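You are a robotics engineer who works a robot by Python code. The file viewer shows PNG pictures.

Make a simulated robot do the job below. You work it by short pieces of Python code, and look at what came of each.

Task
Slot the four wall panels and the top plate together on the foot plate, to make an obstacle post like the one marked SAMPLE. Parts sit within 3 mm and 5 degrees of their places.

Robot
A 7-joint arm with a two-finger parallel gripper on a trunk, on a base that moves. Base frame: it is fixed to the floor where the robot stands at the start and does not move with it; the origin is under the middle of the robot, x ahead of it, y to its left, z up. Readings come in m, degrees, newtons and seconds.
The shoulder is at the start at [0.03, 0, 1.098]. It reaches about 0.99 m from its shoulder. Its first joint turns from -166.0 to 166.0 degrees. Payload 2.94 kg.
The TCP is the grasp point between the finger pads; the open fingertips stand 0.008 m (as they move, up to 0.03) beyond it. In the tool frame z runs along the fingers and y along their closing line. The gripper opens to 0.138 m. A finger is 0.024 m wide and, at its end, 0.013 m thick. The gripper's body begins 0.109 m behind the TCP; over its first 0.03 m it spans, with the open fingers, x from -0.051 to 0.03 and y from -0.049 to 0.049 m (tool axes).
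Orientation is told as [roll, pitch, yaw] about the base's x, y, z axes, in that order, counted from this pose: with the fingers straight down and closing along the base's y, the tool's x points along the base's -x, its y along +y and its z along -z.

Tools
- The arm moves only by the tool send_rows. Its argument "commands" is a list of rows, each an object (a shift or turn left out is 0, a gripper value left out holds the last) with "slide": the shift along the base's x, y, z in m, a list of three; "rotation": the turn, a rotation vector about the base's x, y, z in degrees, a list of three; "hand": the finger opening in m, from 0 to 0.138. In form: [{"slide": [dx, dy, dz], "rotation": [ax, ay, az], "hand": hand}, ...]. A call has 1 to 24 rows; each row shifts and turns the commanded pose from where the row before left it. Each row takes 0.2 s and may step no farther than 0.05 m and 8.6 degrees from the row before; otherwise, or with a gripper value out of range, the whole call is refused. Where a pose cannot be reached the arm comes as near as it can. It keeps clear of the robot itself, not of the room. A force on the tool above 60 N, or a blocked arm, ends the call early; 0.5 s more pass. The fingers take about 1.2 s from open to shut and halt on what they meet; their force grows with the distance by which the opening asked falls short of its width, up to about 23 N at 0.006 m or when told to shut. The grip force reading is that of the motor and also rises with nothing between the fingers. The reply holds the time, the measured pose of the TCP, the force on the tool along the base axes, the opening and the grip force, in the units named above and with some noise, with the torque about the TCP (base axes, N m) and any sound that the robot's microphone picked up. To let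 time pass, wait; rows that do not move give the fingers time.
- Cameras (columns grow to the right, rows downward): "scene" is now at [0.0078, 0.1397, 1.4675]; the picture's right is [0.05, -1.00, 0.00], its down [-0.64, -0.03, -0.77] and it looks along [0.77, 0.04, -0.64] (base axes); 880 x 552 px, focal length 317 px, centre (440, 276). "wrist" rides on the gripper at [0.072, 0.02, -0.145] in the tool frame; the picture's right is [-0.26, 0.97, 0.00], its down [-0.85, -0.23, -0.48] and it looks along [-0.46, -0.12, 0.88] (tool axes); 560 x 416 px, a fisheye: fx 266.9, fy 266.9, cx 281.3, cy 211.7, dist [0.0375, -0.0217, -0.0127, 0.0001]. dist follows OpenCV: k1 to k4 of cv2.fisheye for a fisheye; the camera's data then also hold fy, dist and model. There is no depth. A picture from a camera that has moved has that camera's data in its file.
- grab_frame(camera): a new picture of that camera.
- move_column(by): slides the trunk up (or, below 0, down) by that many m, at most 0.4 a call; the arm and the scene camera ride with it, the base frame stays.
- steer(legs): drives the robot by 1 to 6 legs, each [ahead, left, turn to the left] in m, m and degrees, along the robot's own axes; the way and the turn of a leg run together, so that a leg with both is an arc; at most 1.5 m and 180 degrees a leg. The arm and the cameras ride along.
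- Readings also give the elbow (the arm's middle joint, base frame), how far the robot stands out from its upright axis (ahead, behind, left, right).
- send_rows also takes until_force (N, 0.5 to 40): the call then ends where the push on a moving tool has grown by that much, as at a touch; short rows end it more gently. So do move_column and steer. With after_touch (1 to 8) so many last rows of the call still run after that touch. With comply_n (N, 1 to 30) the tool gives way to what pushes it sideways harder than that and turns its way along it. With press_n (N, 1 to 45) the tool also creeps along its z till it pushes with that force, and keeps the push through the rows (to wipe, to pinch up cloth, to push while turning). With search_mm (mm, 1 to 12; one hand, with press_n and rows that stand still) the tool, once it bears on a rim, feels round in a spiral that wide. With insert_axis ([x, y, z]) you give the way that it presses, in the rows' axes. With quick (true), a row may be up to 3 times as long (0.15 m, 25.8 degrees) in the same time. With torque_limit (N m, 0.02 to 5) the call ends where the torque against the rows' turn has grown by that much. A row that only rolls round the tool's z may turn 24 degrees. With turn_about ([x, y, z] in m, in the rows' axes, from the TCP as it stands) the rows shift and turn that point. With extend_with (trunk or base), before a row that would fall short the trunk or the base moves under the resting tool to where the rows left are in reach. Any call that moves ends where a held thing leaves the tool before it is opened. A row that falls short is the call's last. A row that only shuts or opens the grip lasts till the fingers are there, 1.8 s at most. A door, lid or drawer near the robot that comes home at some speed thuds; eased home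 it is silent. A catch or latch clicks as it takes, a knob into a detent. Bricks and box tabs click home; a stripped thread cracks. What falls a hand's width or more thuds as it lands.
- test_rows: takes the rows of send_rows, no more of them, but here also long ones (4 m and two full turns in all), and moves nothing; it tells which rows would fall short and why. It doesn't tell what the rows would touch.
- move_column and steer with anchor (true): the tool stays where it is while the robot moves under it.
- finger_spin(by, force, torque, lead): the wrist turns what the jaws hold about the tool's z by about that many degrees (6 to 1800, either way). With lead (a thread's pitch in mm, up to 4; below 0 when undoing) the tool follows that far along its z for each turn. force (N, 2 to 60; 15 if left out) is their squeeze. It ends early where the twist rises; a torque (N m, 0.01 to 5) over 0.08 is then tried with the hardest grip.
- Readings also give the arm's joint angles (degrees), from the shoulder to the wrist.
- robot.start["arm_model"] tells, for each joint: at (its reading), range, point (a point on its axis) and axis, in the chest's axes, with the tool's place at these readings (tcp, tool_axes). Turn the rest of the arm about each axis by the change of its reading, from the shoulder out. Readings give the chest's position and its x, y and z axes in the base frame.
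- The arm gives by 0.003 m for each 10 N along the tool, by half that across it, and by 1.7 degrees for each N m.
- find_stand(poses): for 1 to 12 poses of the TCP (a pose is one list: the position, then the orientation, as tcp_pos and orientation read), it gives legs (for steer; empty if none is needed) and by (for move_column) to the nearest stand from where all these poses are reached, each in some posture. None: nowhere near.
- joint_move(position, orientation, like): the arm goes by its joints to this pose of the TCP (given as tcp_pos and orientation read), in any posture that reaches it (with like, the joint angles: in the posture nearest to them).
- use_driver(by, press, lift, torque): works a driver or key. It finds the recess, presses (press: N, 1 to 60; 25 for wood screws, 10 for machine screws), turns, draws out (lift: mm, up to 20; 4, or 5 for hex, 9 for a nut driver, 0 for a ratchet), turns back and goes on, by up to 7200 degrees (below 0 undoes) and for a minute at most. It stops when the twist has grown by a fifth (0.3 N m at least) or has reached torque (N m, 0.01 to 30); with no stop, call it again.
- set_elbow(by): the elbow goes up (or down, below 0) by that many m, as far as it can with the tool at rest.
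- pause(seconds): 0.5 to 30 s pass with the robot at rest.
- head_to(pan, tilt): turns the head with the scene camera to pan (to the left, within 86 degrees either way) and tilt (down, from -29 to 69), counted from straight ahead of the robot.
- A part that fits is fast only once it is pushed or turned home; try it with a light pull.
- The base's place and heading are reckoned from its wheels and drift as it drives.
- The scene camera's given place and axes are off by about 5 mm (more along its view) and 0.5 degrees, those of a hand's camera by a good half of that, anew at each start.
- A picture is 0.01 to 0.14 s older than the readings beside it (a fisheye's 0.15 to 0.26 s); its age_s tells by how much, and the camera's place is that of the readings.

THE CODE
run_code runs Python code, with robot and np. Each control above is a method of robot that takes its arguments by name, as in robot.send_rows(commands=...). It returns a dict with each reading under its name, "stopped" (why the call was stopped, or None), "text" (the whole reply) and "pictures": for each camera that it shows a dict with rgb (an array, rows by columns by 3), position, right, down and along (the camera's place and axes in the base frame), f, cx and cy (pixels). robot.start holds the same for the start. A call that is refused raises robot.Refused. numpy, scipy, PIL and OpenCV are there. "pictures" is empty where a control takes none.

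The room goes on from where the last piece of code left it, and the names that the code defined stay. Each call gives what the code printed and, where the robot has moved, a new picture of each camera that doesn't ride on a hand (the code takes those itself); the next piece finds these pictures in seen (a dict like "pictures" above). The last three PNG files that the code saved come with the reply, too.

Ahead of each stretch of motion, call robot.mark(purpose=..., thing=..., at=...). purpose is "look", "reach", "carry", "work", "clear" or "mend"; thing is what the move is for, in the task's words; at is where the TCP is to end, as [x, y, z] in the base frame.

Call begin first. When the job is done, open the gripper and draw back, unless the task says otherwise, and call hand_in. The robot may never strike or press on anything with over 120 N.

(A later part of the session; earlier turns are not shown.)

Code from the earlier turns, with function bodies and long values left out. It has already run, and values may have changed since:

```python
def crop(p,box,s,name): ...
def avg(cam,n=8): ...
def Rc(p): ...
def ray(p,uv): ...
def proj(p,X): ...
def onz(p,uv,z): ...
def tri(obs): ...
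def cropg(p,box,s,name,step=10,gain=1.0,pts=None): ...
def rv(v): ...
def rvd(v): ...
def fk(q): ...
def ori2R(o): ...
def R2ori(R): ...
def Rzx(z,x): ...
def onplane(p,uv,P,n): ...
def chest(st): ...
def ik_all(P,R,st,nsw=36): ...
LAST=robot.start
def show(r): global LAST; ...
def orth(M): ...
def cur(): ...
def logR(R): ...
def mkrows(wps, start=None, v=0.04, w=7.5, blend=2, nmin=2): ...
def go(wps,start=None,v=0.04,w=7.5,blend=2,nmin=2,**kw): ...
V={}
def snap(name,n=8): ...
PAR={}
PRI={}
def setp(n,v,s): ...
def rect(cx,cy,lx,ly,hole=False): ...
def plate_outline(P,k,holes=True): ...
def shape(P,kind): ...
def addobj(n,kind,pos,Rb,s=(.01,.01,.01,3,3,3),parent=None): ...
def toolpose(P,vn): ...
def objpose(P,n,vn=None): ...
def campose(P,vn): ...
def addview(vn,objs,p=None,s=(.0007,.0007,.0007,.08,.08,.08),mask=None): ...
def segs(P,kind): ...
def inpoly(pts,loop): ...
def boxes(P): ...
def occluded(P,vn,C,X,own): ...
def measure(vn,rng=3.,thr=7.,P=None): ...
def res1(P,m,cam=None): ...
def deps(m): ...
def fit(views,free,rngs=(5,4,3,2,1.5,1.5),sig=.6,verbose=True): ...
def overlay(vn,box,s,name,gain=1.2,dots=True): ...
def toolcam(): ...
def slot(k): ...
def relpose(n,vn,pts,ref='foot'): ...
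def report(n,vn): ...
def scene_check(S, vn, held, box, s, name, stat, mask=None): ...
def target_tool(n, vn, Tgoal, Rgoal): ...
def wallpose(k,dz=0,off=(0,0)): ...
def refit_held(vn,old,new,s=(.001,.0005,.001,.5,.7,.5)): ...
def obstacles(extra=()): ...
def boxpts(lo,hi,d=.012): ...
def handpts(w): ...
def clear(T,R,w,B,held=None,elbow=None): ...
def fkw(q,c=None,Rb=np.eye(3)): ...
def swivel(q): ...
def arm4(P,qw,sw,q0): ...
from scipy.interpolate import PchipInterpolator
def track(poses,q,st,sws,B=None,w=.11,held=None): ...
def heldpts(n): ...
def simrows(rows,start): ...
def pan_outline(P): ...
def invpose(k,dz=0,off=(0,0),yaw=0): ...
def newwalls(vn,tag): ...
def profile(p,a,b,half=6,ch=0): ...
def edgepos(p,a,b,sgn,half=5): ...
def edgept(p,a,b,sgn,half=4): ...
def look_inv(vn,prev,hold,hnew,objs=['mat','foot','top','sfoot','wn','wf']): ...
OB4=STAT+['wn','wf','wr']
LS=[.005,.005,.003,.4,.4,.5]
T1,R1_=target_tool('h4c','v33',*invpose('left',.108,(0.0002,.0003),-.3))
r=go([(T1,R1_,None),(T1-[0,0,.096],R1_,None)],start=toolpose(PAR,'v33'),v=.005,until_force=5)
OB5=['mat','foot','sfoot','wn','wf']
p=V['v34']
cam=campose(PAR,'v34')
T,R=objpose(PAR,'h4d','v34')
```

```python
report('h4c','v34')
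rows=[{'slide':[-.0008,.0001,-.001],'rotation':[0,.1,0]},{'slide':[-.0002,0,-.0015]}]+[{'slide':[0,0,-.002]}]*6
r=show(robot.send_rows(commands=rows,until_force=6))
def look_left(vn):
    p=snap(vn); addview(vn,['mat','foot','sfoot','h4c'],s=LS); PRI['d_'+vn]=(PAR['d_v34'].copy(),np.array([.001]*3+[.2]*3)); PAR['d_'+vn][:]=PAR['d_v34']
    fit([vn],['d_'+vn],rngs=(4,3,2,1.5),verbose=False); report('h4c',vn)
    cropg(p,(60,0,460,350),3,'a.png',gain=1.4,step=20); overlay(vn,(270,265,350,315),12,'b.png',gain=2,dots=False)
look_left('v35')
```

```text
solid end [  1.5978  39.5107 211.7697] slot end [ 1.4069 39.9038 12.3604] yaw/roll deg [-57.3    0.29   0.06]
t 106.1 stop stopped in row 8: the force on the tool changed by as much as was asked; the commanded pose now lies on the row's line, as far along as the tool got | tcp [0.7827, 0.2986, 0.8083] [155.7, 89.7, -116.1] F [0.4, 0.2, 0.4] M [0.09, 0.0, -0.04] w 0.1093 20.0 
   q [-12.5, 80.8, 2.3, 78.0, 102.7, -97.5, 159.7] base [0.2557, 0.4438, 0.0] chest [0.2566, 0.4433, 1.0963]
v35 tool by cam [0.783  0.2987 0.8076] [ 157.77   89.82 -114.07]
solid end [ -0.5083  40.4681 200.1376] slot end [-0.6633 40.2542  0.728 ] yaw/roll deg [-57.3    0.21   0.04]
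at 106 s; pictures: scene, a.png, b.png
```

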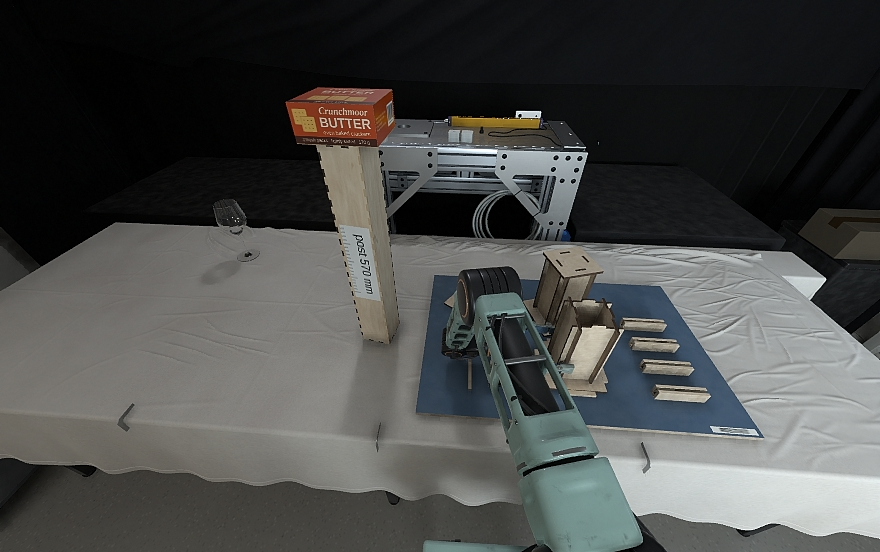

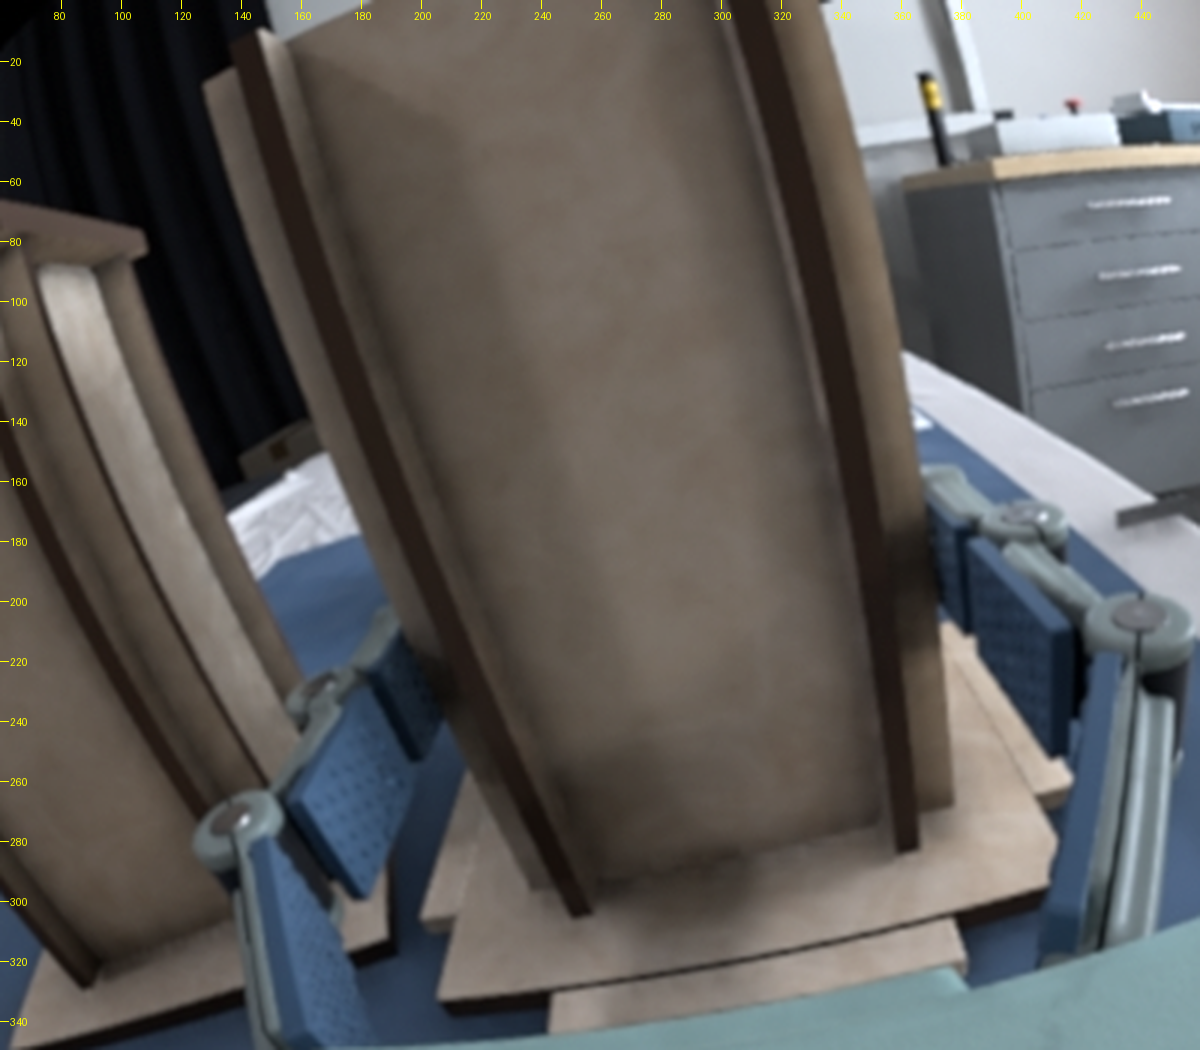

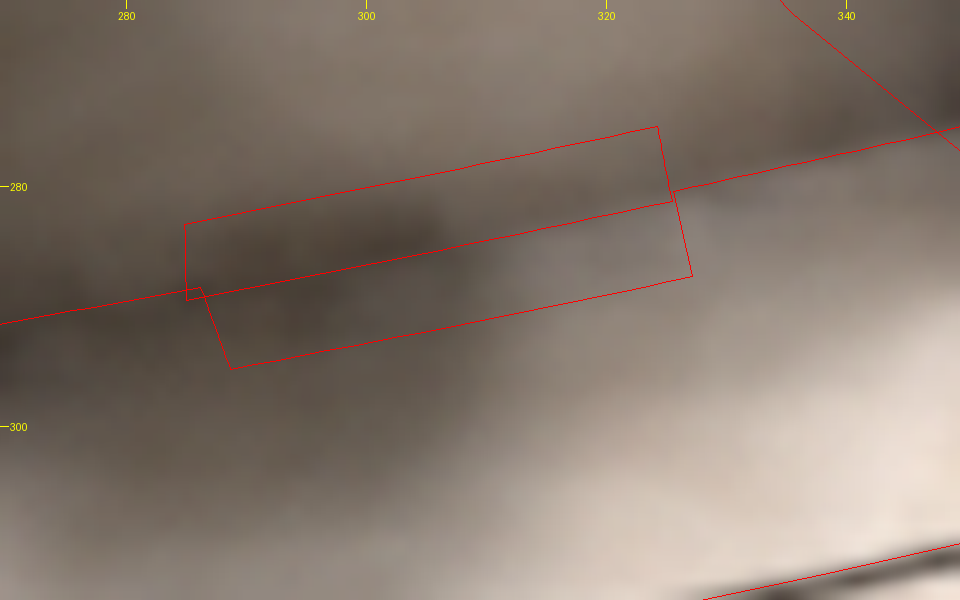

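```python
T,R=invpose('left'); addobj('wl','pan',T,R,(.001,.001,.001,.5,.5,.7))
robot.mark(purpose='clear',thing='wall panel',at=[0.783,0.345,0.82])
r=show(robot.send_rows(commands=[{'hand':0.128}]))
ST2=(0.257,0.441,-.15,1.096)
Tp,Rp=objpose(PAR,'top'); yp=np.degrees(np.arctan2(Rp[1,0],Rp[0,0])); print(Tp,yp)
Tf,Rf=objpose(PAR,'foot'); yf=np.degrees(np.arctan2(Rf[1,0],Rf[0,0]))
B=obstacles(['wn','wf','wr','wl'])
Tc,Rcur=toolpose(PAR,'v35'); CAND={}
for yaw,pit,yplace in [(yp,-12,yf+90),(yp+90,12,yf+90),(yp+90,12,yf+180),(yp-90,-12,yf)]:
    Rk=ori2R([0,pit,yaw]); Gk=np.array([Tp[0],Tp[1],.7335])-Rk[:,2]*.018; Rq=ori2R([0,pit,yplace]); Gq=np.array([Tf[0],Tf[1],.9415])-Rq[:,2]*.018
    print('yaw',round(yaw),pit,round(yplace),'turn',np.linalg.norm(logR(Rk@Rcur.T)).round(0),clear(Gk,Rk,.13,[b for b in B if b[0]!='table']))
    for G_,R_ in ((Gk,Rk),(Gq,Rq)):
        print('   ',[(a[1],a[2].round(0).tolist()) for a in ik_all(G_,R_,ST2) if a[1] in(0,30,50) and abs(a[2][2])<90])
    w=[(Tc+[0,.05,.01],Rcur,None),(Gk+[-.02,-.01,.07],Rk,None),(Gk,Rk,None),(Gk+[-.03,-.02,.25],Rk,None),(Gq+[0,0,.03],Rq,None),(Gq,Rq,None)]
    print(robot.test_rows(commands=mkrows(w,start=(Tc,Rcur),v=.08,w=20,blend=1))['text']); CAND[(round(yaw),round(yplace))]=(Gk,Rk,Gq,Rq)
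```

```text
t 106.8 stop None | tcp [0.7815, 0.2993, 0.8094] [115.7, 89.3, -155.9] F [-0.6, -0.2, 0.3] M [-0.02, 0.03, 0.02] w 0.1278 0.1 
   q [-12.5, 80.8, 2.4, 77.9, 102.7, -97.7, 159.2] base [0.2557, 0.4438, 0.0] chest [0.2566, 0.4433, 1.0964]
[1.0148 0.516  0.7344] 53.31071343207914
yaw 53 -12 88 turn 106.0 ('sample', np.float64(0.101))
    [(np.float64(0.0), [-2.0, 79.0, -0.0, 36.0, 11.0, 58.0, -56.0]), (np.float64(30.0), [6.0, 81.0, 30.0, 36.0, -23.0, 59.0, -46.0]), (np.float64(30.0), [6.0, 81.0, 30.0, 36.0, 157.0, -59.0, 134.0]), (np.float64(50.0), [11.0, 85.0, 50.0, 36.0, -45.0, 63.0, -40.0]), (np.float64(50.0), [11.0, 85.0, 50.0, 36.0, 135.0, -63.0, 140.0])]
    [(np.float64(0.0), [27.0, 35.0, -0.0, 86.0, 12.0, 65.0, -121.0]), (np.float64(30.0), [57.0, 43.0, 46.0, 86.0, -19.0, 67.0, -98.0]), (np.float64(30.0), [57.0, 43.0, 46.0, 86.0, 161.0, -67.0, 82.0]), (np.float64(50.0), [67.0, 54.0, 67.0, 86.0, -38.0, 73.0, -85.0]), (np.float64(50.0), [67.0, 54.0, 67.0, 86.0, 142.0, -73.0, 95.0])]
every row is in reach
yaw 143 12 88 turn 93.0 ('tallpost', np.float64(0.116))
    [(np.float64(0.0), [-9.0, 78.0, -0.0, 38.0, -10.0, 56.0, -129.0]), (np.float64(30.0), [0.0, 80.0, 30.0, 38.0, -44.0, 61.0, -118.0]), (np.float64(30.0), [0.0, 80.0, 30.0, 38.0, 136.0, -61.0, 62.0]), (np.float64(50.0), [5.0, 84.0, 50.0, 38.0, -65.0, 66.0, -114.0]), (np.float64(50.0), [5.0, 84.0, 50.0, 38.0, 115.0, -66.0, 66.0])]
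    [(np.float64(0.0), [15.0, 29.0, 0.0, 96.0, -15.0, 54.0, -94.0]), (np.float64(30.0), [51.0, 39.0, 51.0, 96.0, -46.0, 65.0, -72.0]), (np.float64(30.0), [51.0, 39.0, 51.0, 96.0, 134.0, -65.0, 108.0]), (np.float64(50.0), [60.0, 51.0, 72.0, 96.0, -62.0, 77.0, -63.0]), (np.float64(50.0), [60.0, 51.0, 72.0, 96.0, 118.0, -77.0, 117.0])]
every row is in reach
yaw 143 12 178 turn 93.0 ('tallpost', np.float64(0.116))
    [(np.float64(0.0), [-9.0, 78.0, -0.0, 38.0, -10.0, 56.0, -129.0]), (np.float64(30.0), [0.0, 80.0, 30.0, 38.0, -44.0, 61.0, -118.0]), (np.float64(30.0), [0.0, 80.0, 30.0, 38.0, 136.0, -61.0, 62.0]), (np.float64(50.0), [5.0, 84.0, 50.0, 38.0, -65.0, 66.0, -114.0]), (np.float64(50.0), [5.0, 84.0, 50.0, 38.0, 115.0, -66.0, 66.0])]
    [(np.float64(0.0), [24.0, 23.0, 0.0, 104.0, 7.0, 41.0, 154.0]), (np.float64(30.0), [66.0, 35.0, 57.0, 104.0, 144.0, -47.0, 7.0]), (np.float64(50.0), [75.0, 50.0, 76.0, 104.0, -56.0, 59.0, -159.0]), (np.float64(50.0), [75.0, 50.0, 76.0, 104.0, 124.0, -59.0, 21.0])]
every row is in reach
yaw -37 -12 -2 turn 146.0 ('tallpost', np.float64(0.096))
    [(np.float64(0.0), [-9.0, 78.0, -0.0, 38.0, -10.0, 56.0, 51.0]), (np.float64(30.0), [0.0, 80.0, 30.0, 38.0, -44.0, 61.0, 62.0]), (np.float64(30.0), [0.0, 80.0, 30.0, 38.0, 136.0, -61.0, -118.0]), (np.float64(50.0), [5.0, 84.0, 50.0, 38.0, -65.0, 66.0, 66.0]), (np.float64(50.0), [5.0, 84.0, 50.0, 38.0, 115.0, -66.0, -114.0])]
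    [(np.float64(0.0), [24.0, 23.0, 0.0, 104.0, 7.0, 41.0, -26.0]), (np.float64(30.0), [66.0, 35.0, 57.0, 104.0, -36.0, 47.0, 7.0]), (np.float64(50.0), [75.0, 50.0, 76.0, 104.0, -56.0, 59.0, 21.0]), (np.float64(50.0), [75.0, 50.0, 76.0, 104.0, 124.0, -59.0, -159.0])]
would fall short: row 4, 5, 6, 7, 8, 9, 10, 11, 12, 13, 14, 15, 16, 17 (row 4: joint 6 at its end (1 is at the shoulder); short by 0.025 m and 12.0 degrees; another posture of the arm reaches the last pose; with extend_with the robot looks for a place from which the rows are in reach)
at 107 s; pictures: scene
```

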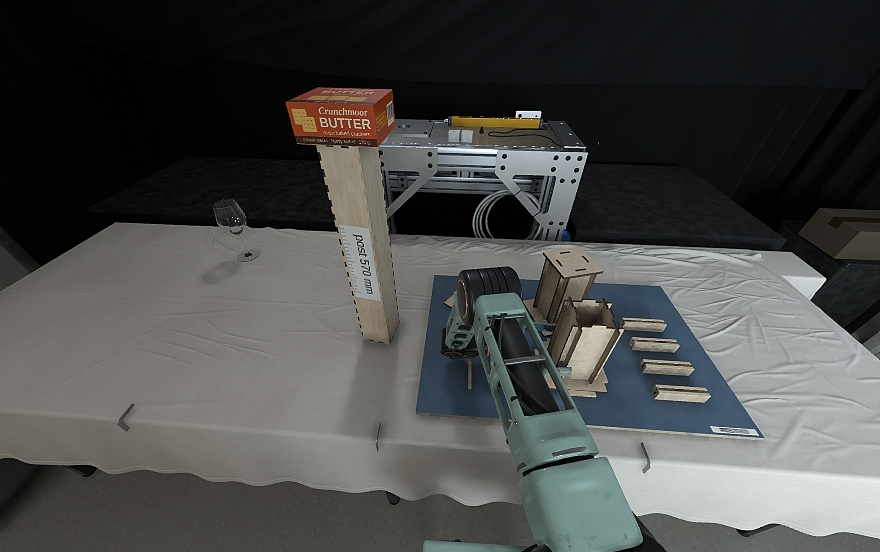

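```python
Gk,Rk,Gq,Rq=CAND[(143,88)]
PRE=Gk+[-.006,0,.045]
a=logR(Rk@Rcur.T)
path=PchipInterpolator([0,.35,.7,1],np.array([Tc+[0,.045,.006],[.825,.425,.835],[.925,.495,.83],PRE]))
wps=[(Tc+[0,.045,.006],Rcur,None)]+[(path(s),rvd(a*s)@Rcur,.132) for s in np.linspace(0,1,11)[1:]]
track([w[:2] for w in wps],np.array(LAST['joint angles']),ST2,np.linspace(0,20,11),B,w=.132)
print([clear(w[0],w[1],.132,[b for b in B if b[0] in('tallpost','butter')])[1] for w in wps])
rows=mkrows(wps,start=(Tc,Rcur),v=.025,w=6.5); print(len(rows),robot.test_rows(commands=rows)['text'])
print(min(clear(T,R,.132,[b for b in B if b[0] not in('wl','sticks','table')])[1] for T,R in simrows(rows,(Tc,Rcur))))
```

```text
[-19.  81.   0.  76. 109. -98. 158.] m 14 elb [0.63 0.56 1.12] tcp [0.781 0.34  0.813] ('sticks', np.float64(0.013))
[-22.  74.   0.  82. 110. -91. 154.] m 18 elb [0.62 0.57 1.16] tcp [0.788 0.366 0.822] ('sticks', np.float64(0.037))
[-20.  68.   5.  87. 108. -87. 150.] m 22 elb [0.61 0.56 1.2 ] tcp [0.801 0.39  0.83 ] ('tallpost', np.float64(0.046))
[-21.  63.   5.  89. 109. -80. 144.] m 28 elb [0.6  0.56 1.23] tcp [0.816 0.414 0.834] ('tallpost', np.float64(0.041))
[-17.  60.  11.  89. 107. -76. 138.] m 34 elb [0.6  0.54 1.25] tcp [0.835 0.436 0.835] ('tallpost', np.float64(0.034))
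[-16.  58.  12.  86. 110. -70. 129.] m 43 elb [0.6  0.53 1.26] tcp [0.863 0.459 0.834] ('tallpost', np.float64(0.024))
[-14.  57.  12.  81. 116. -63. 117.] m 48 elb [0.6  0.53 1.26] tcp [0.895 0.48  0.832] ('tallpost', np.float64(0.011))
[ -9.  59.  18.  75. 118. -61. 106.] m 46 elb [0.61 0.5  1.26] tcp [0.925 0.495 0.83 ] ('tallpost', np.float64(0.026))
[ -7.  60.  17.  69. 128. -56.  92.] m 36 elb [0.61 0.49 1.25] tcp [0.952 0.505 0.824] ('tallpost', np.float64(0.051))
[ -2.  65.  22.  59. 134. -57.  77.] m 30 elb [0.63 0.47 1.22] tcp [0.979 0.514 0.811] ('table', np.float64(0.065))
[ -2.  72.  21.  44. 147. -60.  59.] m 17 elb [0.64 0.46 1.17] tcp [1.006 0.518 0.796] ('table', np.float64(0.055))
[np.float64(0.085), np.float64(0.058), np.float64(0.046), np.float64(0.042), np.float64(0.037), np.float64(0.024), np.float64(0.011), np.float64(0.026), np.float64(0.051), np.float64(0.081), np.float64(0.117)]
18 every row is in reach
0.015
at 107 s; pictures: scene
```

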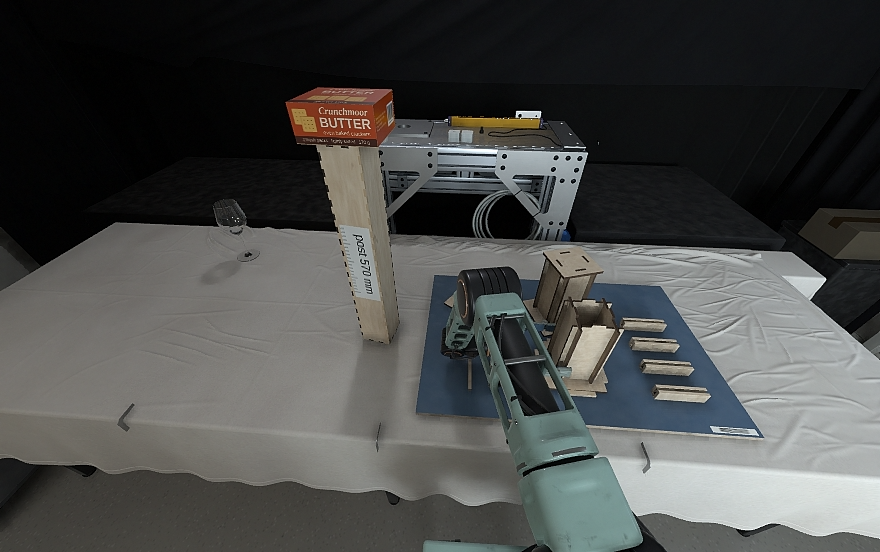

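```python
wps=[(Tc+[0,.04,.006],Rcur,None)]
for s in np.linspace(0,1,11)[1:]:
    R=rvd(a*s)@Rcur; P=path(s).copy(); wy=.607-.055*s**2; P[1]=wy+.272*R[1,2]; wps.append((P,R,.132))
wps[-1]=(PRE,Rk,.132)
track([w[:2] for w in wps],np.array(LAST['joint angles']),ST2,np.linspace(0,20,11),B,w=.132)
print([clear(w[0],w[1],.132,[b for b in B if b[0] in('tallpost','butter')])[1] for w in wps])
rows=mkrows(wps,start=(Tc,Rcur),v=.022,w=6.5); print(len(rows),robot.test_rows(commands=rows)['text'])
print([clear(T,R,.132,[b for b in B if b[0] not in('sticks','table')]) for T,R in simrows(rows,(Tc,Rcur))])
```

```text
[-18.  81.   0.  76. 109. -98. 158.] m 14 elb [0.63 0.55 1.12] tcp [0.781 0.335 0.813] ('sticks', np.float64(0.013))
[-19.  73.   0.  85. 108. -89. 155.] m 17 elb [0.62 0.55 1.17] tcp [0.788 0.337 0.822] ('wn', np.float64(0.021))
[-15.  67.   5.  91. 103. -85. 152.] m 20 elb [0.62 0.53 1.21] tcp [0.801 0.343 0.83 ] ('wn', np.float64(0.015))
[-14.  61.   5.  94. 103. -77. 146.] m 26 elb [0.61 0.53 1.24] tcp [0.816 0.355 0.834] ('wn', np.float64(0.016))
[ -9.  58.  12.  95. 101. -73. 140.] m 32 elb [0.6  0.5  1.26] tcp [0.835 0.37  0.835] ('wn', np.float64(0.034))
[ -8.  55.  12.  92. 104. -65. 130.] m 42 elb [0.6  0.49 1.27] tcp [0.863 0.39  0.834] ('wf', np.float64(0.041))
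[ -7.  55.  12.  87. 111. -59. 118.] m 53 elb [0.6  0.49 1.28] tcp [0.895 0.412 0.832] ('wf', np.float64(0.055))
[ -3.  56.  18.  80. 115. -57. 105.] m 49 elb [0.6  0.46 1.27] tcp [0.925 0.437 0.83 ] ('table', np.float64(0.075))
[ -2.  59.  18.  72. 126. -54.  90.] m 38 elb [0.61 0.46 1.25] tcp [0.952 0.464 0.824] ('table', np.float64(0.072))
[ -0.  65.  22.  61. 133. -55.  76.] m 31 elb [0.63 0.45 1.22] tcp [0.979 0.491 0.811] ('table', np.float64(0.065))
[ -2.  72.  21.  44. 147. -60.  59.] m 17 elb [0.64 0.46 1.17] tcp [1.006 0.518 0.796] ('table', np.float64(0.055))
[np.float64(0.089), np.float64(0.085), np.float64(0.084), np.float64(0.084), np.float64(0.083), np.float64(0.078), np.float64(0.078), np.float64(0.084), np.float64(0.092), np.float64(0.103), np.float64(0.117)]
20 every row is in reach
[('wl', np.float64(0.011)), ('wl', np.float64(0.024)), ('wn', np.float64(0.027)), ('wn', np.float64(0.02)), ('wn', np.float64(0.015)), ('wn', np.float64(0.015)), ('wn', np.float64(0.018)), ('wn', np.float64(0.028)), ('wl', np.float64(0.041)), ('wf', np.float64(0.042)), ('wf', np.float64(0.046)), ('wf', np.float64(0.057)), ('wf', np.float64(0.073)), ('tallpost', np.float64(0.084)), ('tallpost', np.float64(0.089)), ('tallpost', np.float64(0.094)), ('tallpost', np.float64(0.1)), ('tallpost', np.float64(0.106)), ('tallpost', np.float64(0.113)), ('tallpost', np.float64(0.117))]
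at 107 s; pictures: scene
```

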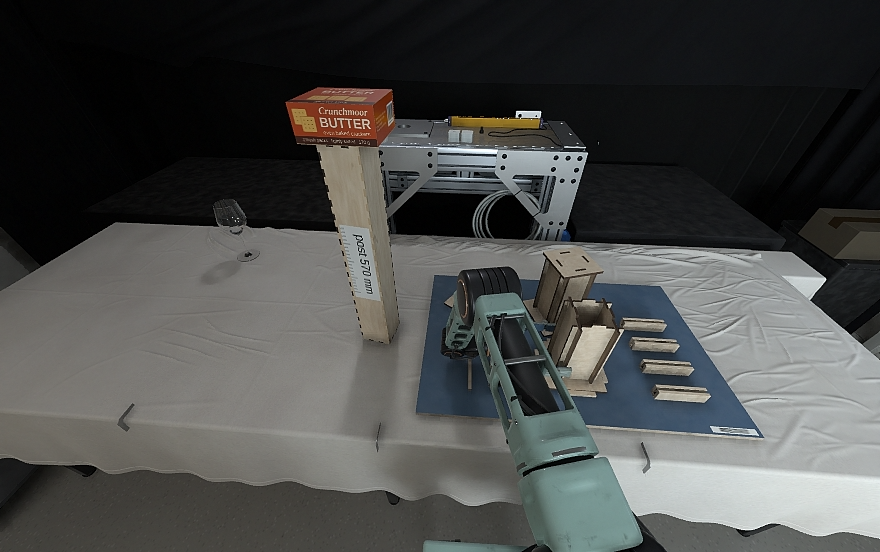

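```python
wps=[(w[0]+[0,(.008 if 0<i<8 else 0),0],w[1],w[2]) for i,w in enumerate(wps)]
robot.mark(purpose='reach',thing='top plate',at=(Gk+[.001,.006,.001]).tolist())
r=go(wps,start=(Tc,Rcur),v=.022,w=6.5); print(r['elbow'],swivel(r['joint angles']))
p=snap('v36'); addview('v36',['mat','top'],s=[.005,.008,.002,.3,.3,.5]); PAR['d_v36'][:]=[-.001,-.006,-.001,0,0,-.3]; PRI['d_v36'][0][:]=PAR['d_v36']
fit(['v36'],['d_v36'],rngs=(7,5,3,2)); fit(['v36','s1','v5','v18'],['d_v36','top'],rngs=(2,1.5,1.5))
overlay('v36',(0,0,560,416),3,'a.png')
tc=toolcam()
def tipview(vn,name):
    w=V[vn]['w']/2; pl=[proj(tc,np.array([(.012,s*w,-.02),(.012,s*w,z),(-.012,s*w,z),(-.012,s*w,-.02)])) for s in (1,-1) for z in (.01,.02)]
    cropg(V[vn],(150,140,420,280),6,name,gain=1.5,pts=pl)
tipview('v36','b.png'); tipview('v2','c.png')
```

```text
t 111.2 stop None | tcp [1.006, 0.5218, 0.7973] [-0.3, 12.0, 143.6] F [-0.4, 0.0, 1.5] M [0.03, -0.06, 0.0] w 0.1315 0.0 
   q [4.5, 75.9, 40.4, 44.2, 126.6, -64.4, 64.9] base [0.2557, 0.4438, 0.0] chest [0.2566, 0.4432, 1.0966]
[0.6416, 0.4381, 1.1585] 38.990793177451174
v36 tool by cam [1.0061 0.5214 0.7967] [ -0.01  12.01 143.49]
d_v36 [ 0.0005 -0.0059  0.0002  0.0226 -0.1155 -0.4187] +- [0.0001 0.0002 0.0001 0.1136 0.0694 0.0747]
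v36 [('mat', 43, 0.23), ('top', 208, 0.13)]
d_v36 [ 0.0006 -0.0059 -0.0002  0.1109 -0.0395 -0.2085] +- [0.0007 0.0006 0.0007 0.1676 0.1528 0.1288]
top [ 1.0147  0.5161  0.7339 -0.0001 -0.     -0.0631] +- [0.0006 0.0005 0.0007 0.01   0.01   0.1489]
v36 [('mat', 41, 0.07), ('top', 208, 0.09)]
s1 [('mat', 189, 0.09), ('foot', 32, 0.12), ('top', 46, 0.1), ('sfoot', 32, 0.1), ('stop', 55, 0.17), ('p1', 77, 0.08), ('p2', 57, 0.12), ('p3', 50, 0.14), ('p4', 41, 0.16)]
v5 [('mat', 59, 0.08), ('foot', 66, 0.13), ('top', 15, 0.03), ('sfoot', 48, 0.05), ('stop', 153, 0.12), ('p3', 28, 0.06), ('p4', 11, 0.02), ('h1', 62, 0.13)]
v18 [('mat', 12, 0.08), ('stop', 78, 0.06), ('wn', 11, 0.09), ('wf', 8, 0.2), ('h2b', 144, 0.15)]
at 111 s; pictures: scene, a.png, b.png, c.png
```

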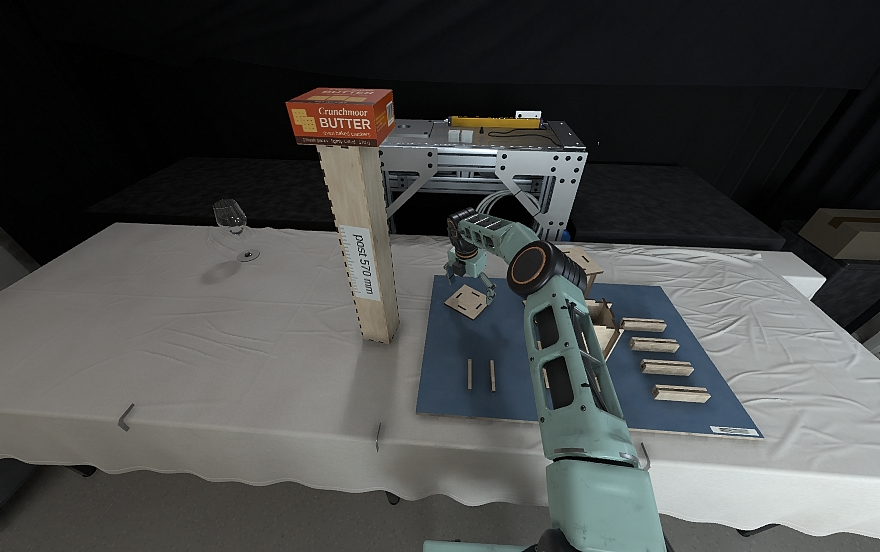

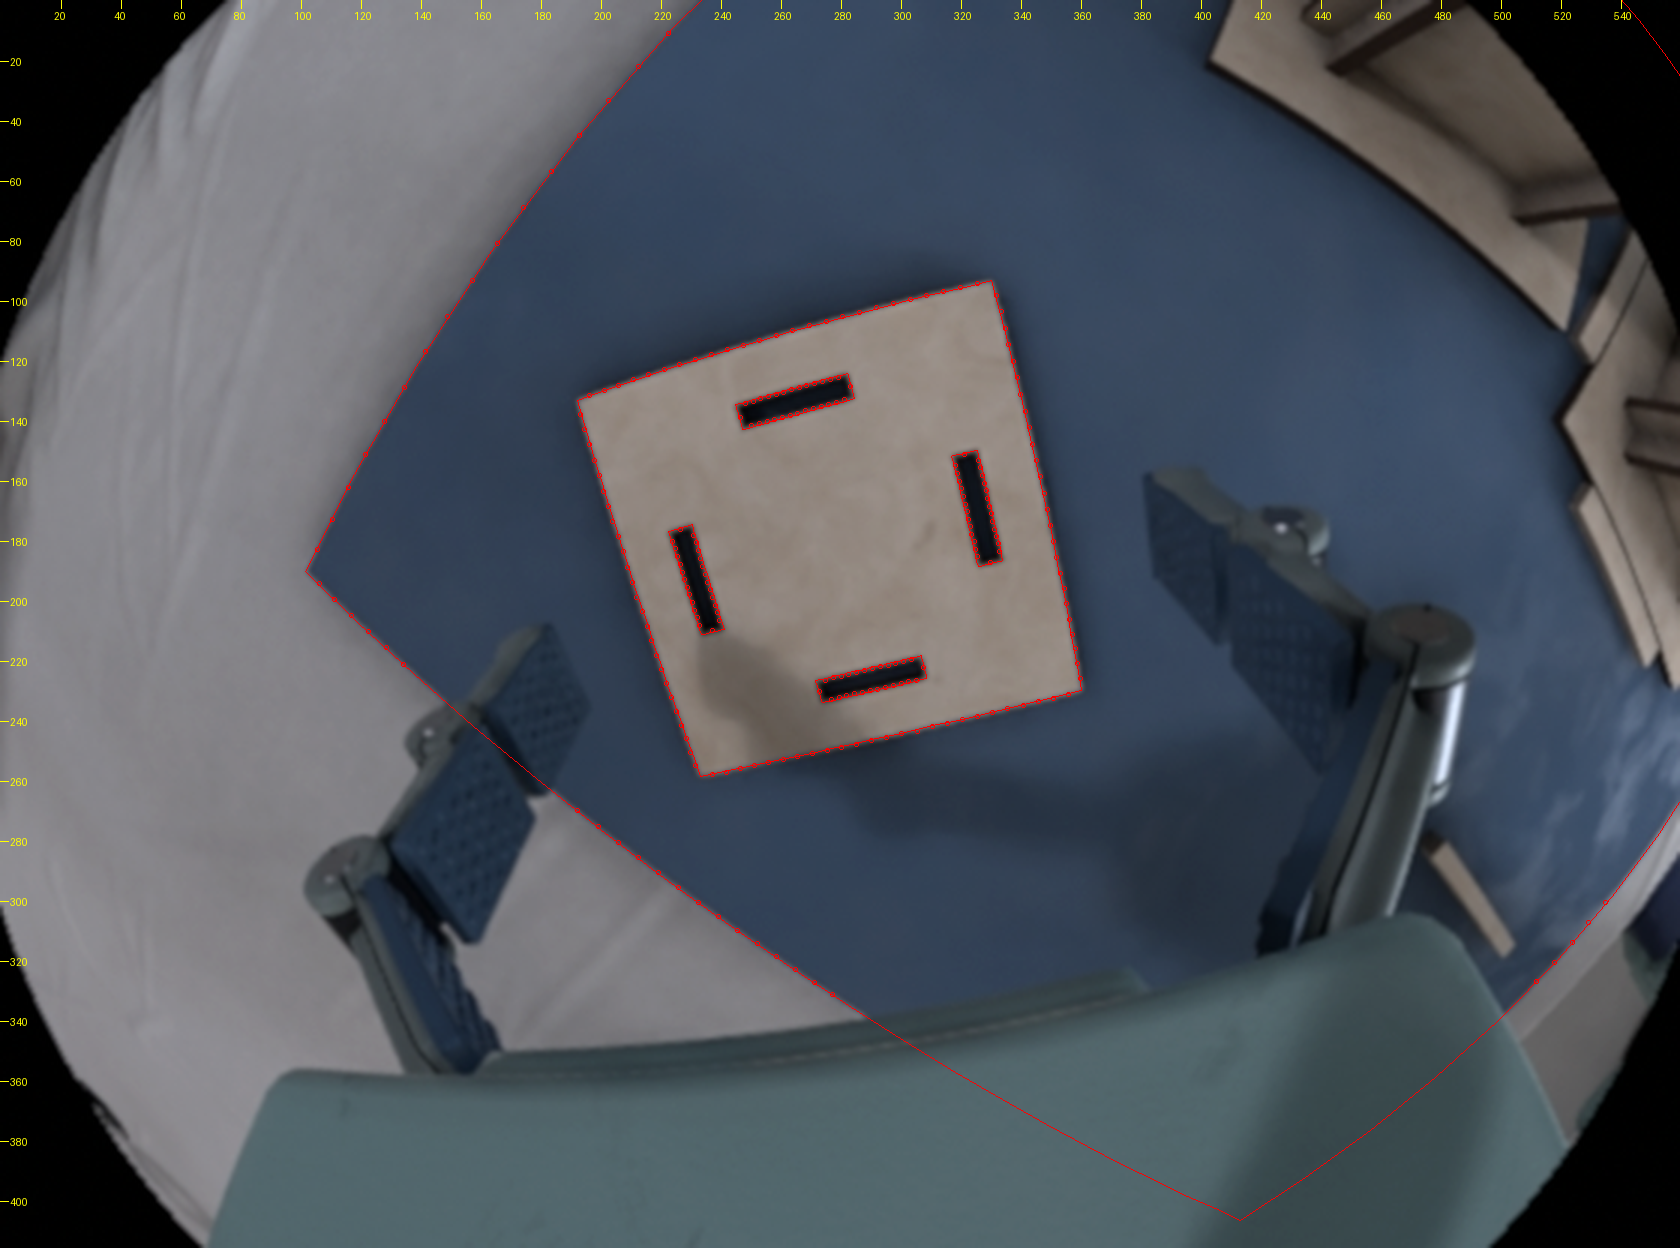

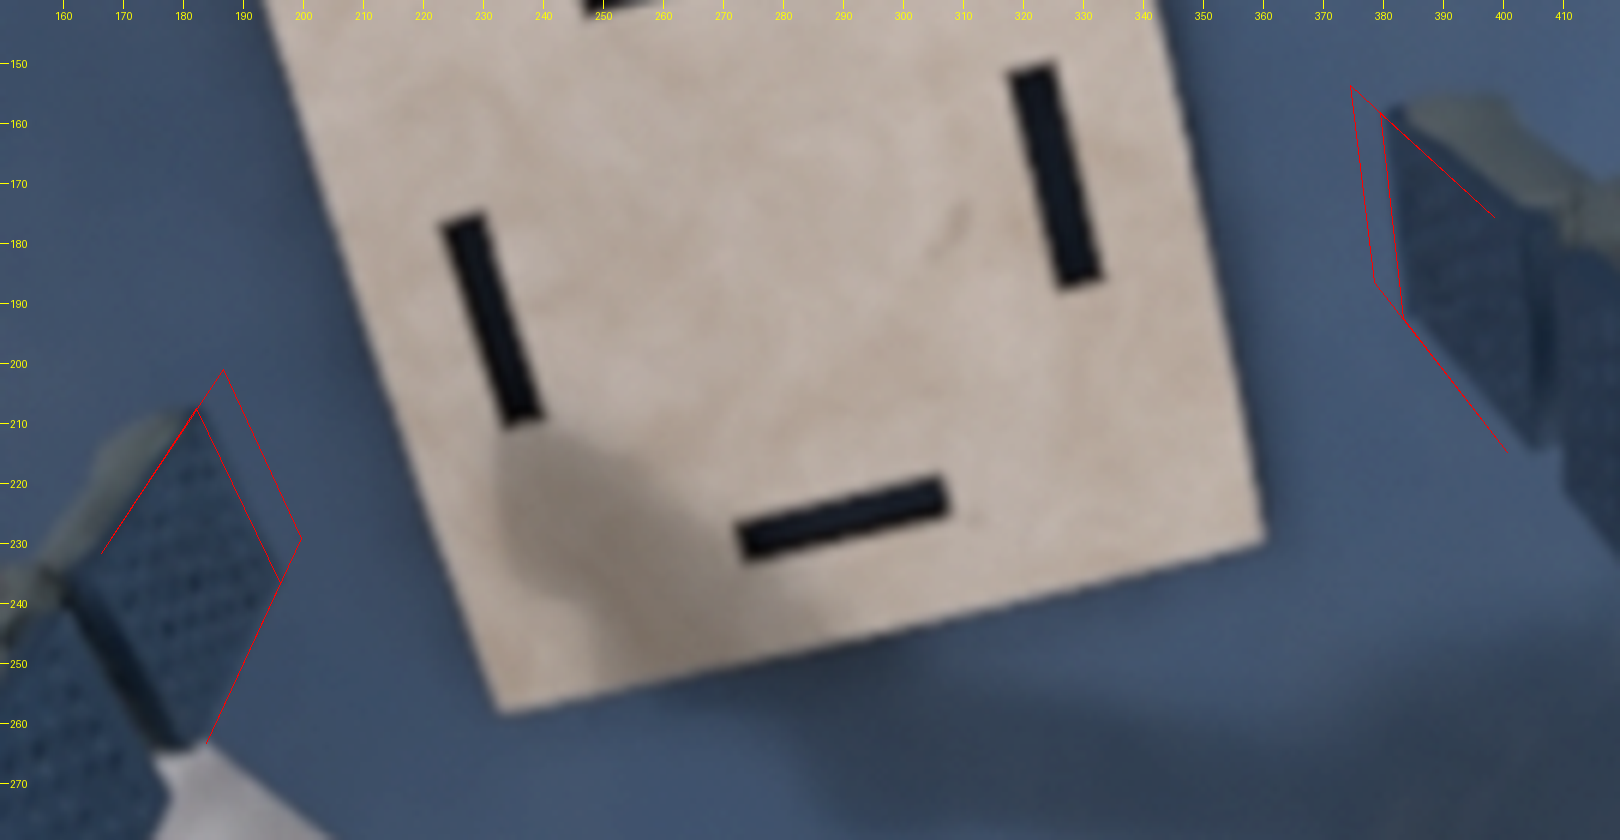

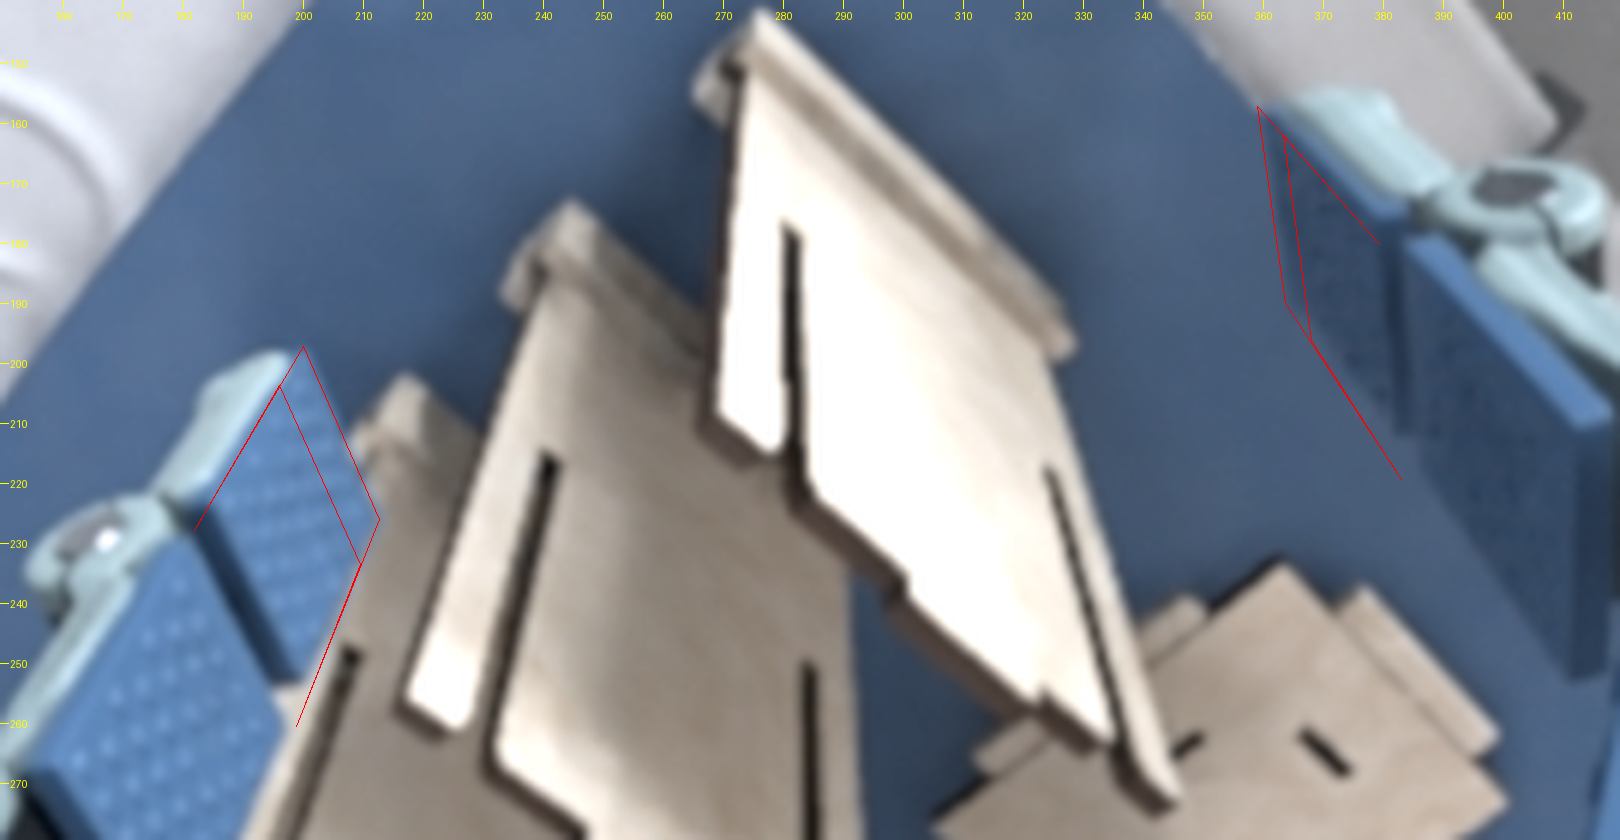

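```python
Tp,Rp=objpose(PAR,'top'); yp=np.degrees(np.arctan2(Rp[1,0],Rp[0,0]))
Rk=ori2R([0,12,yp+90]); Gk=np.array([Tp[0]+.002,Tp[1]-.0015,.7328])-Rk[:,2]*.0175; print(Gk)
r=go([(Gk+[0,0,.022],Rk,.127),(Gk,Rk,.127)],start=toolpose(PAR,'v36'),v=.01,blend=3)
p=snap('v37'); addview('v37',['mat','top'],s=[.003,.003,.002,.3,.3,.5]); PAR['d_v37'][:]=PAR['d_v36']; PRI['d_v37'][0][:]=PAR['d_v36']
fit(['v37'],['d_v37'],rngs=(5,3,2,1.5)); T,R=toolpose(PAR,'v37'); print((T-Gk)*1000,R.T@(T-Gk)*1000,logR(Rk@R.T))
overlay('v37',(120,60,450,320),4,'a.png',gain=1.4,dots=False)
```

```text
[1.0138 0.5167 0.7499]
t 113.1 stop None | tcp [1.0156, 0.5225, 0.7512] [0.3, 12.1, 143.8] F [0.5, 0.1, 0.1] M [0.02, 0.03, 0.02] w 0.1262 0.0 
   q [1.8, 83.0, 40.0, 35.8, 125.7, -63.9, 62.3] base [0.2557, 0.4438, 0.0] chest [0.2566, 0.4432, 1.0966]
v37 tool by cam [1.0143 0.5222 0.7517] [  0.22  12.13 143.95]
d_v37 [-0.0001 -0.0051 -0.0014  0.2479  0.028  -0.1406] +- [0.0001 0.0001 0.0001 0.1008 0.0839 0.0589]
v37 [('mat', 27, 0.06), ('top', 241, 0.09)]
[1.0033 0.4915 0.1365] [ 0.5346 -0.9901 -0.0277] [ 0.0249 -0.0855 -0.0446]
at 113 s; pictures: scene, a.png
```

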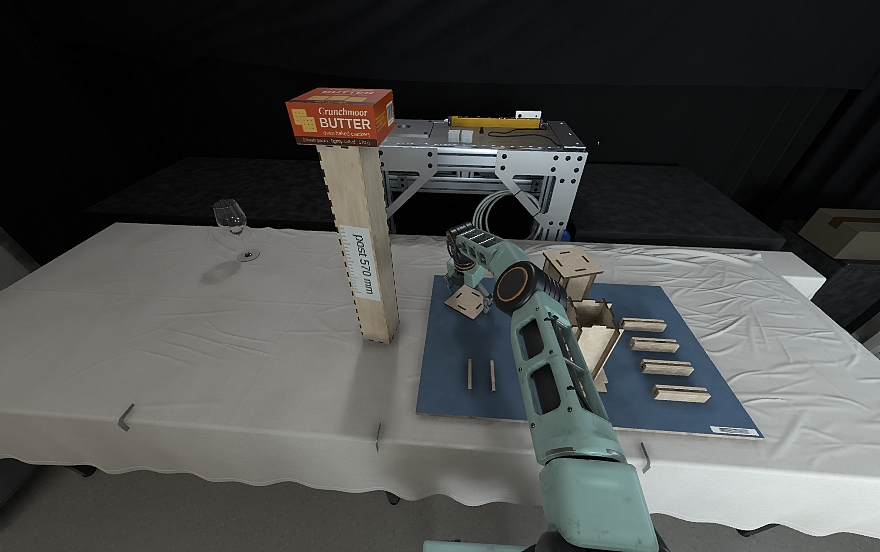

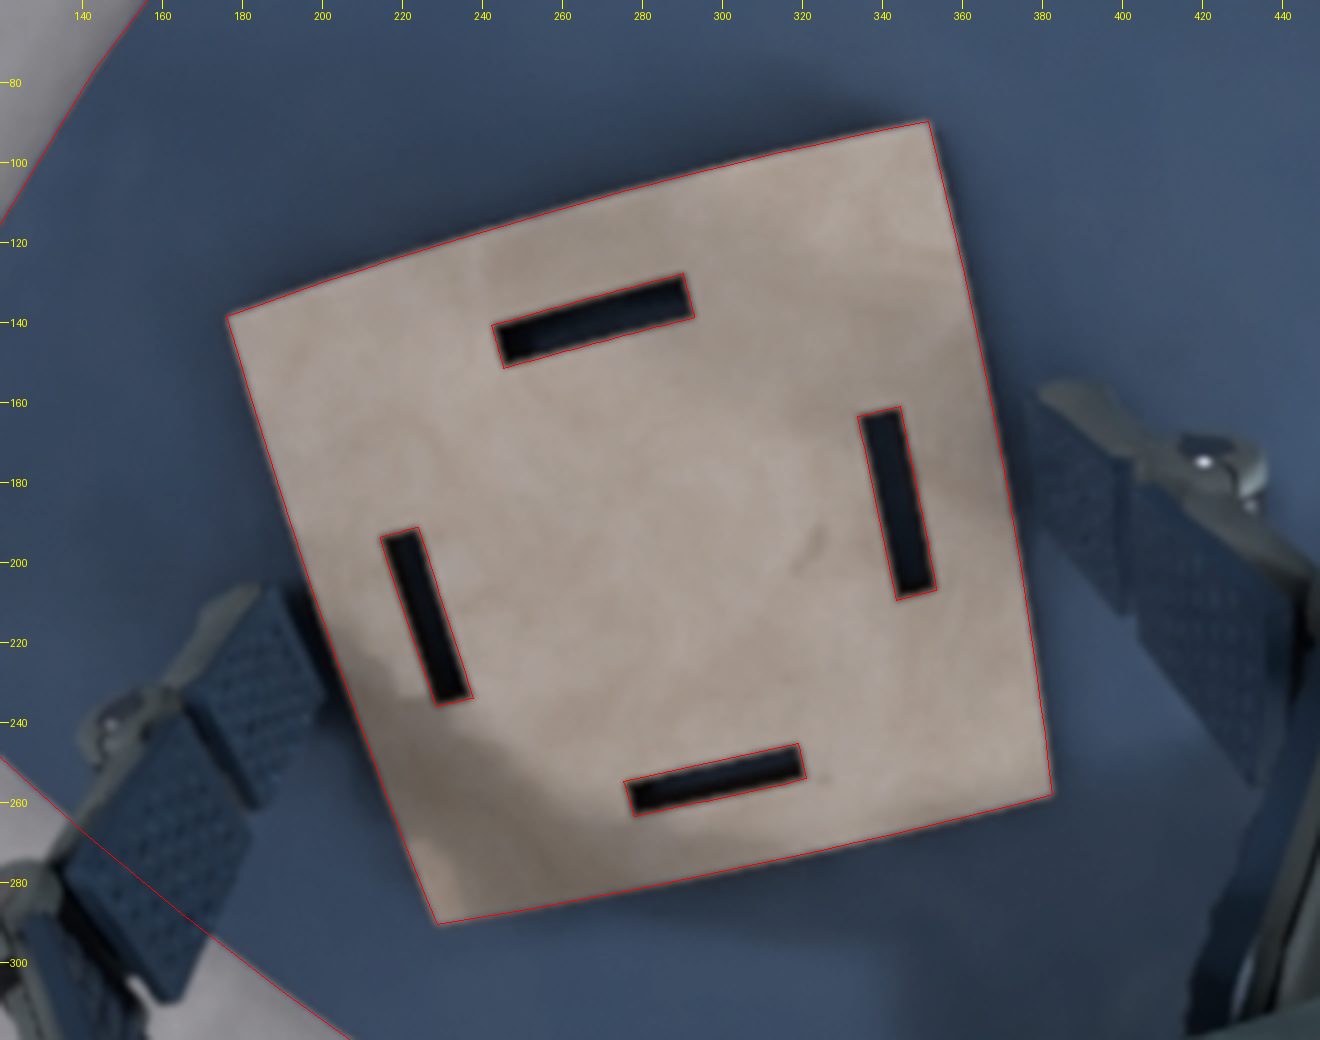

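```python
r=show(robot.send_rows(commands=[{'hand':0.107}])); print(r.get('mean force'))
p=snap('v38'); addview('v38',['mat','ht'],s=[.001]*3+[.2]*3); PAR['d_v38'][:]=PAR['d_v37']; PRI['d_v38'][0][:]=PAR['d_v37']
Tt,Rt=toolpose(PAR,'v37'); T,R=objpose(PAR,'top')
addobj('ht','top',Rt.T@(T-Tt),Rt.T@R,(.002,.002,.002,1.5,1.5,1.5),parent='tool')
fit(['v38'],['d_v38','ht'],rngs=(4,3,2,1.5)); print(PRI['ht'][0])
Tc,Rcur=toolpose(PAR,'v38')
def toppose(dz=0,off=(0,0),yaw=0):
    Tf,Rf=objpose(PAR,'foot'); return Tf+Rf@[off[0],off[1],.2083+dz],Rf@rvd([0,0,yaw])
Tq,Rq=target_tool('ht','v38',*toppose(.02)); a=logR(Rq@Rcur.T); print(Tq,a)
HP=heldpts('ht')
MID=Tq+[.055,.085,.022]
wps=[(Tc+[0,0,.035],Rcur,None),(np.array([.935,.44,.945]),rvd(a*.45)@Rcur,None),(MID,rvd(a*.85)@Rcur,None)]
rows=mkrows(wps,start=(Tc,Rcur),v=.025,w=6,blend=3); print(len(rows),robot.test_rows(commands=rows+mkrows([(Tq,Rq,None)],start=wps[-1][:2],v=.1,blend=1))['text'])
print([clear(T,R,.116,B,HP) for T,R in simrows(rows,(Tc,Rcur))])
overlay('v38',(120,60,450,320),4,'a.png',gain=1.4,dots=False)
```

```text
t 113.8 stop None | tcp [1.0154, 0.5236, 0.7521] [0.0, 12.1, 144.0] F [-0.7, 1.7, 1.7] M [0.06, -0.04, 0.02] w 0.1158 20.0 
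   q [1.9, 82.9, 40.1, 35.9, 125.7, -63.8, 62.3] base [0.2557, 0.4438, 0.0] chest [0.2564, 0.4433, 1.0966]
[-0.06, 0.54, 0.9]
v38 tool by cam [1.0156 0.524  0.7522] [  0.04  12.12 143.84]
d_v38 [ 0.0002 -0.0055 -0.0015  0.2207  0.0344 -0.1749] +- [0.0005 0.0007 0.0007 0.1672 0.1512 0.1238]
ht [-0.0032  0.0004  0.0168  0.0456 -0.0716 -0.096 ] +- [0.0001 0.0001 0.0001 0.2269 0.201  0.0965]
v38 [('mat', 27, 0.04), ('ht', 229, 0.1)]
[-0.0027  0.0009  0.0159  0.      0.      0.    ]
[0.7799 0.2496 0.9802] [ -0.1669   0.1902 -55.7558]
18 every row is in reach
[('table', np.float64(0.011)), ('table', np.float64(0.026)), ('table', np.float64(0.048)), ('table', np.float64(0.069)), ('table', np.float64(0.088)), ('sample', np.float64(0.088)), ('sample', np.float64(0.083)), ('sample', np.float64(0.078)), ('sample', np.float64(0.073)), ('sample', np.float64(0.068)), ('sample', np.float64(0.061)), ('sample', np.float64(0.053)), ('wl', np.float64(0.043)), ('wf', np.float64(0.022)), ('wf', np.float64(0.017)), ('sample', np.float64(0.023)), ('sample', np.float64(0.027)), ('sample', np.float64(0.03))]
at 114 s; pictures: scene, a.png
```

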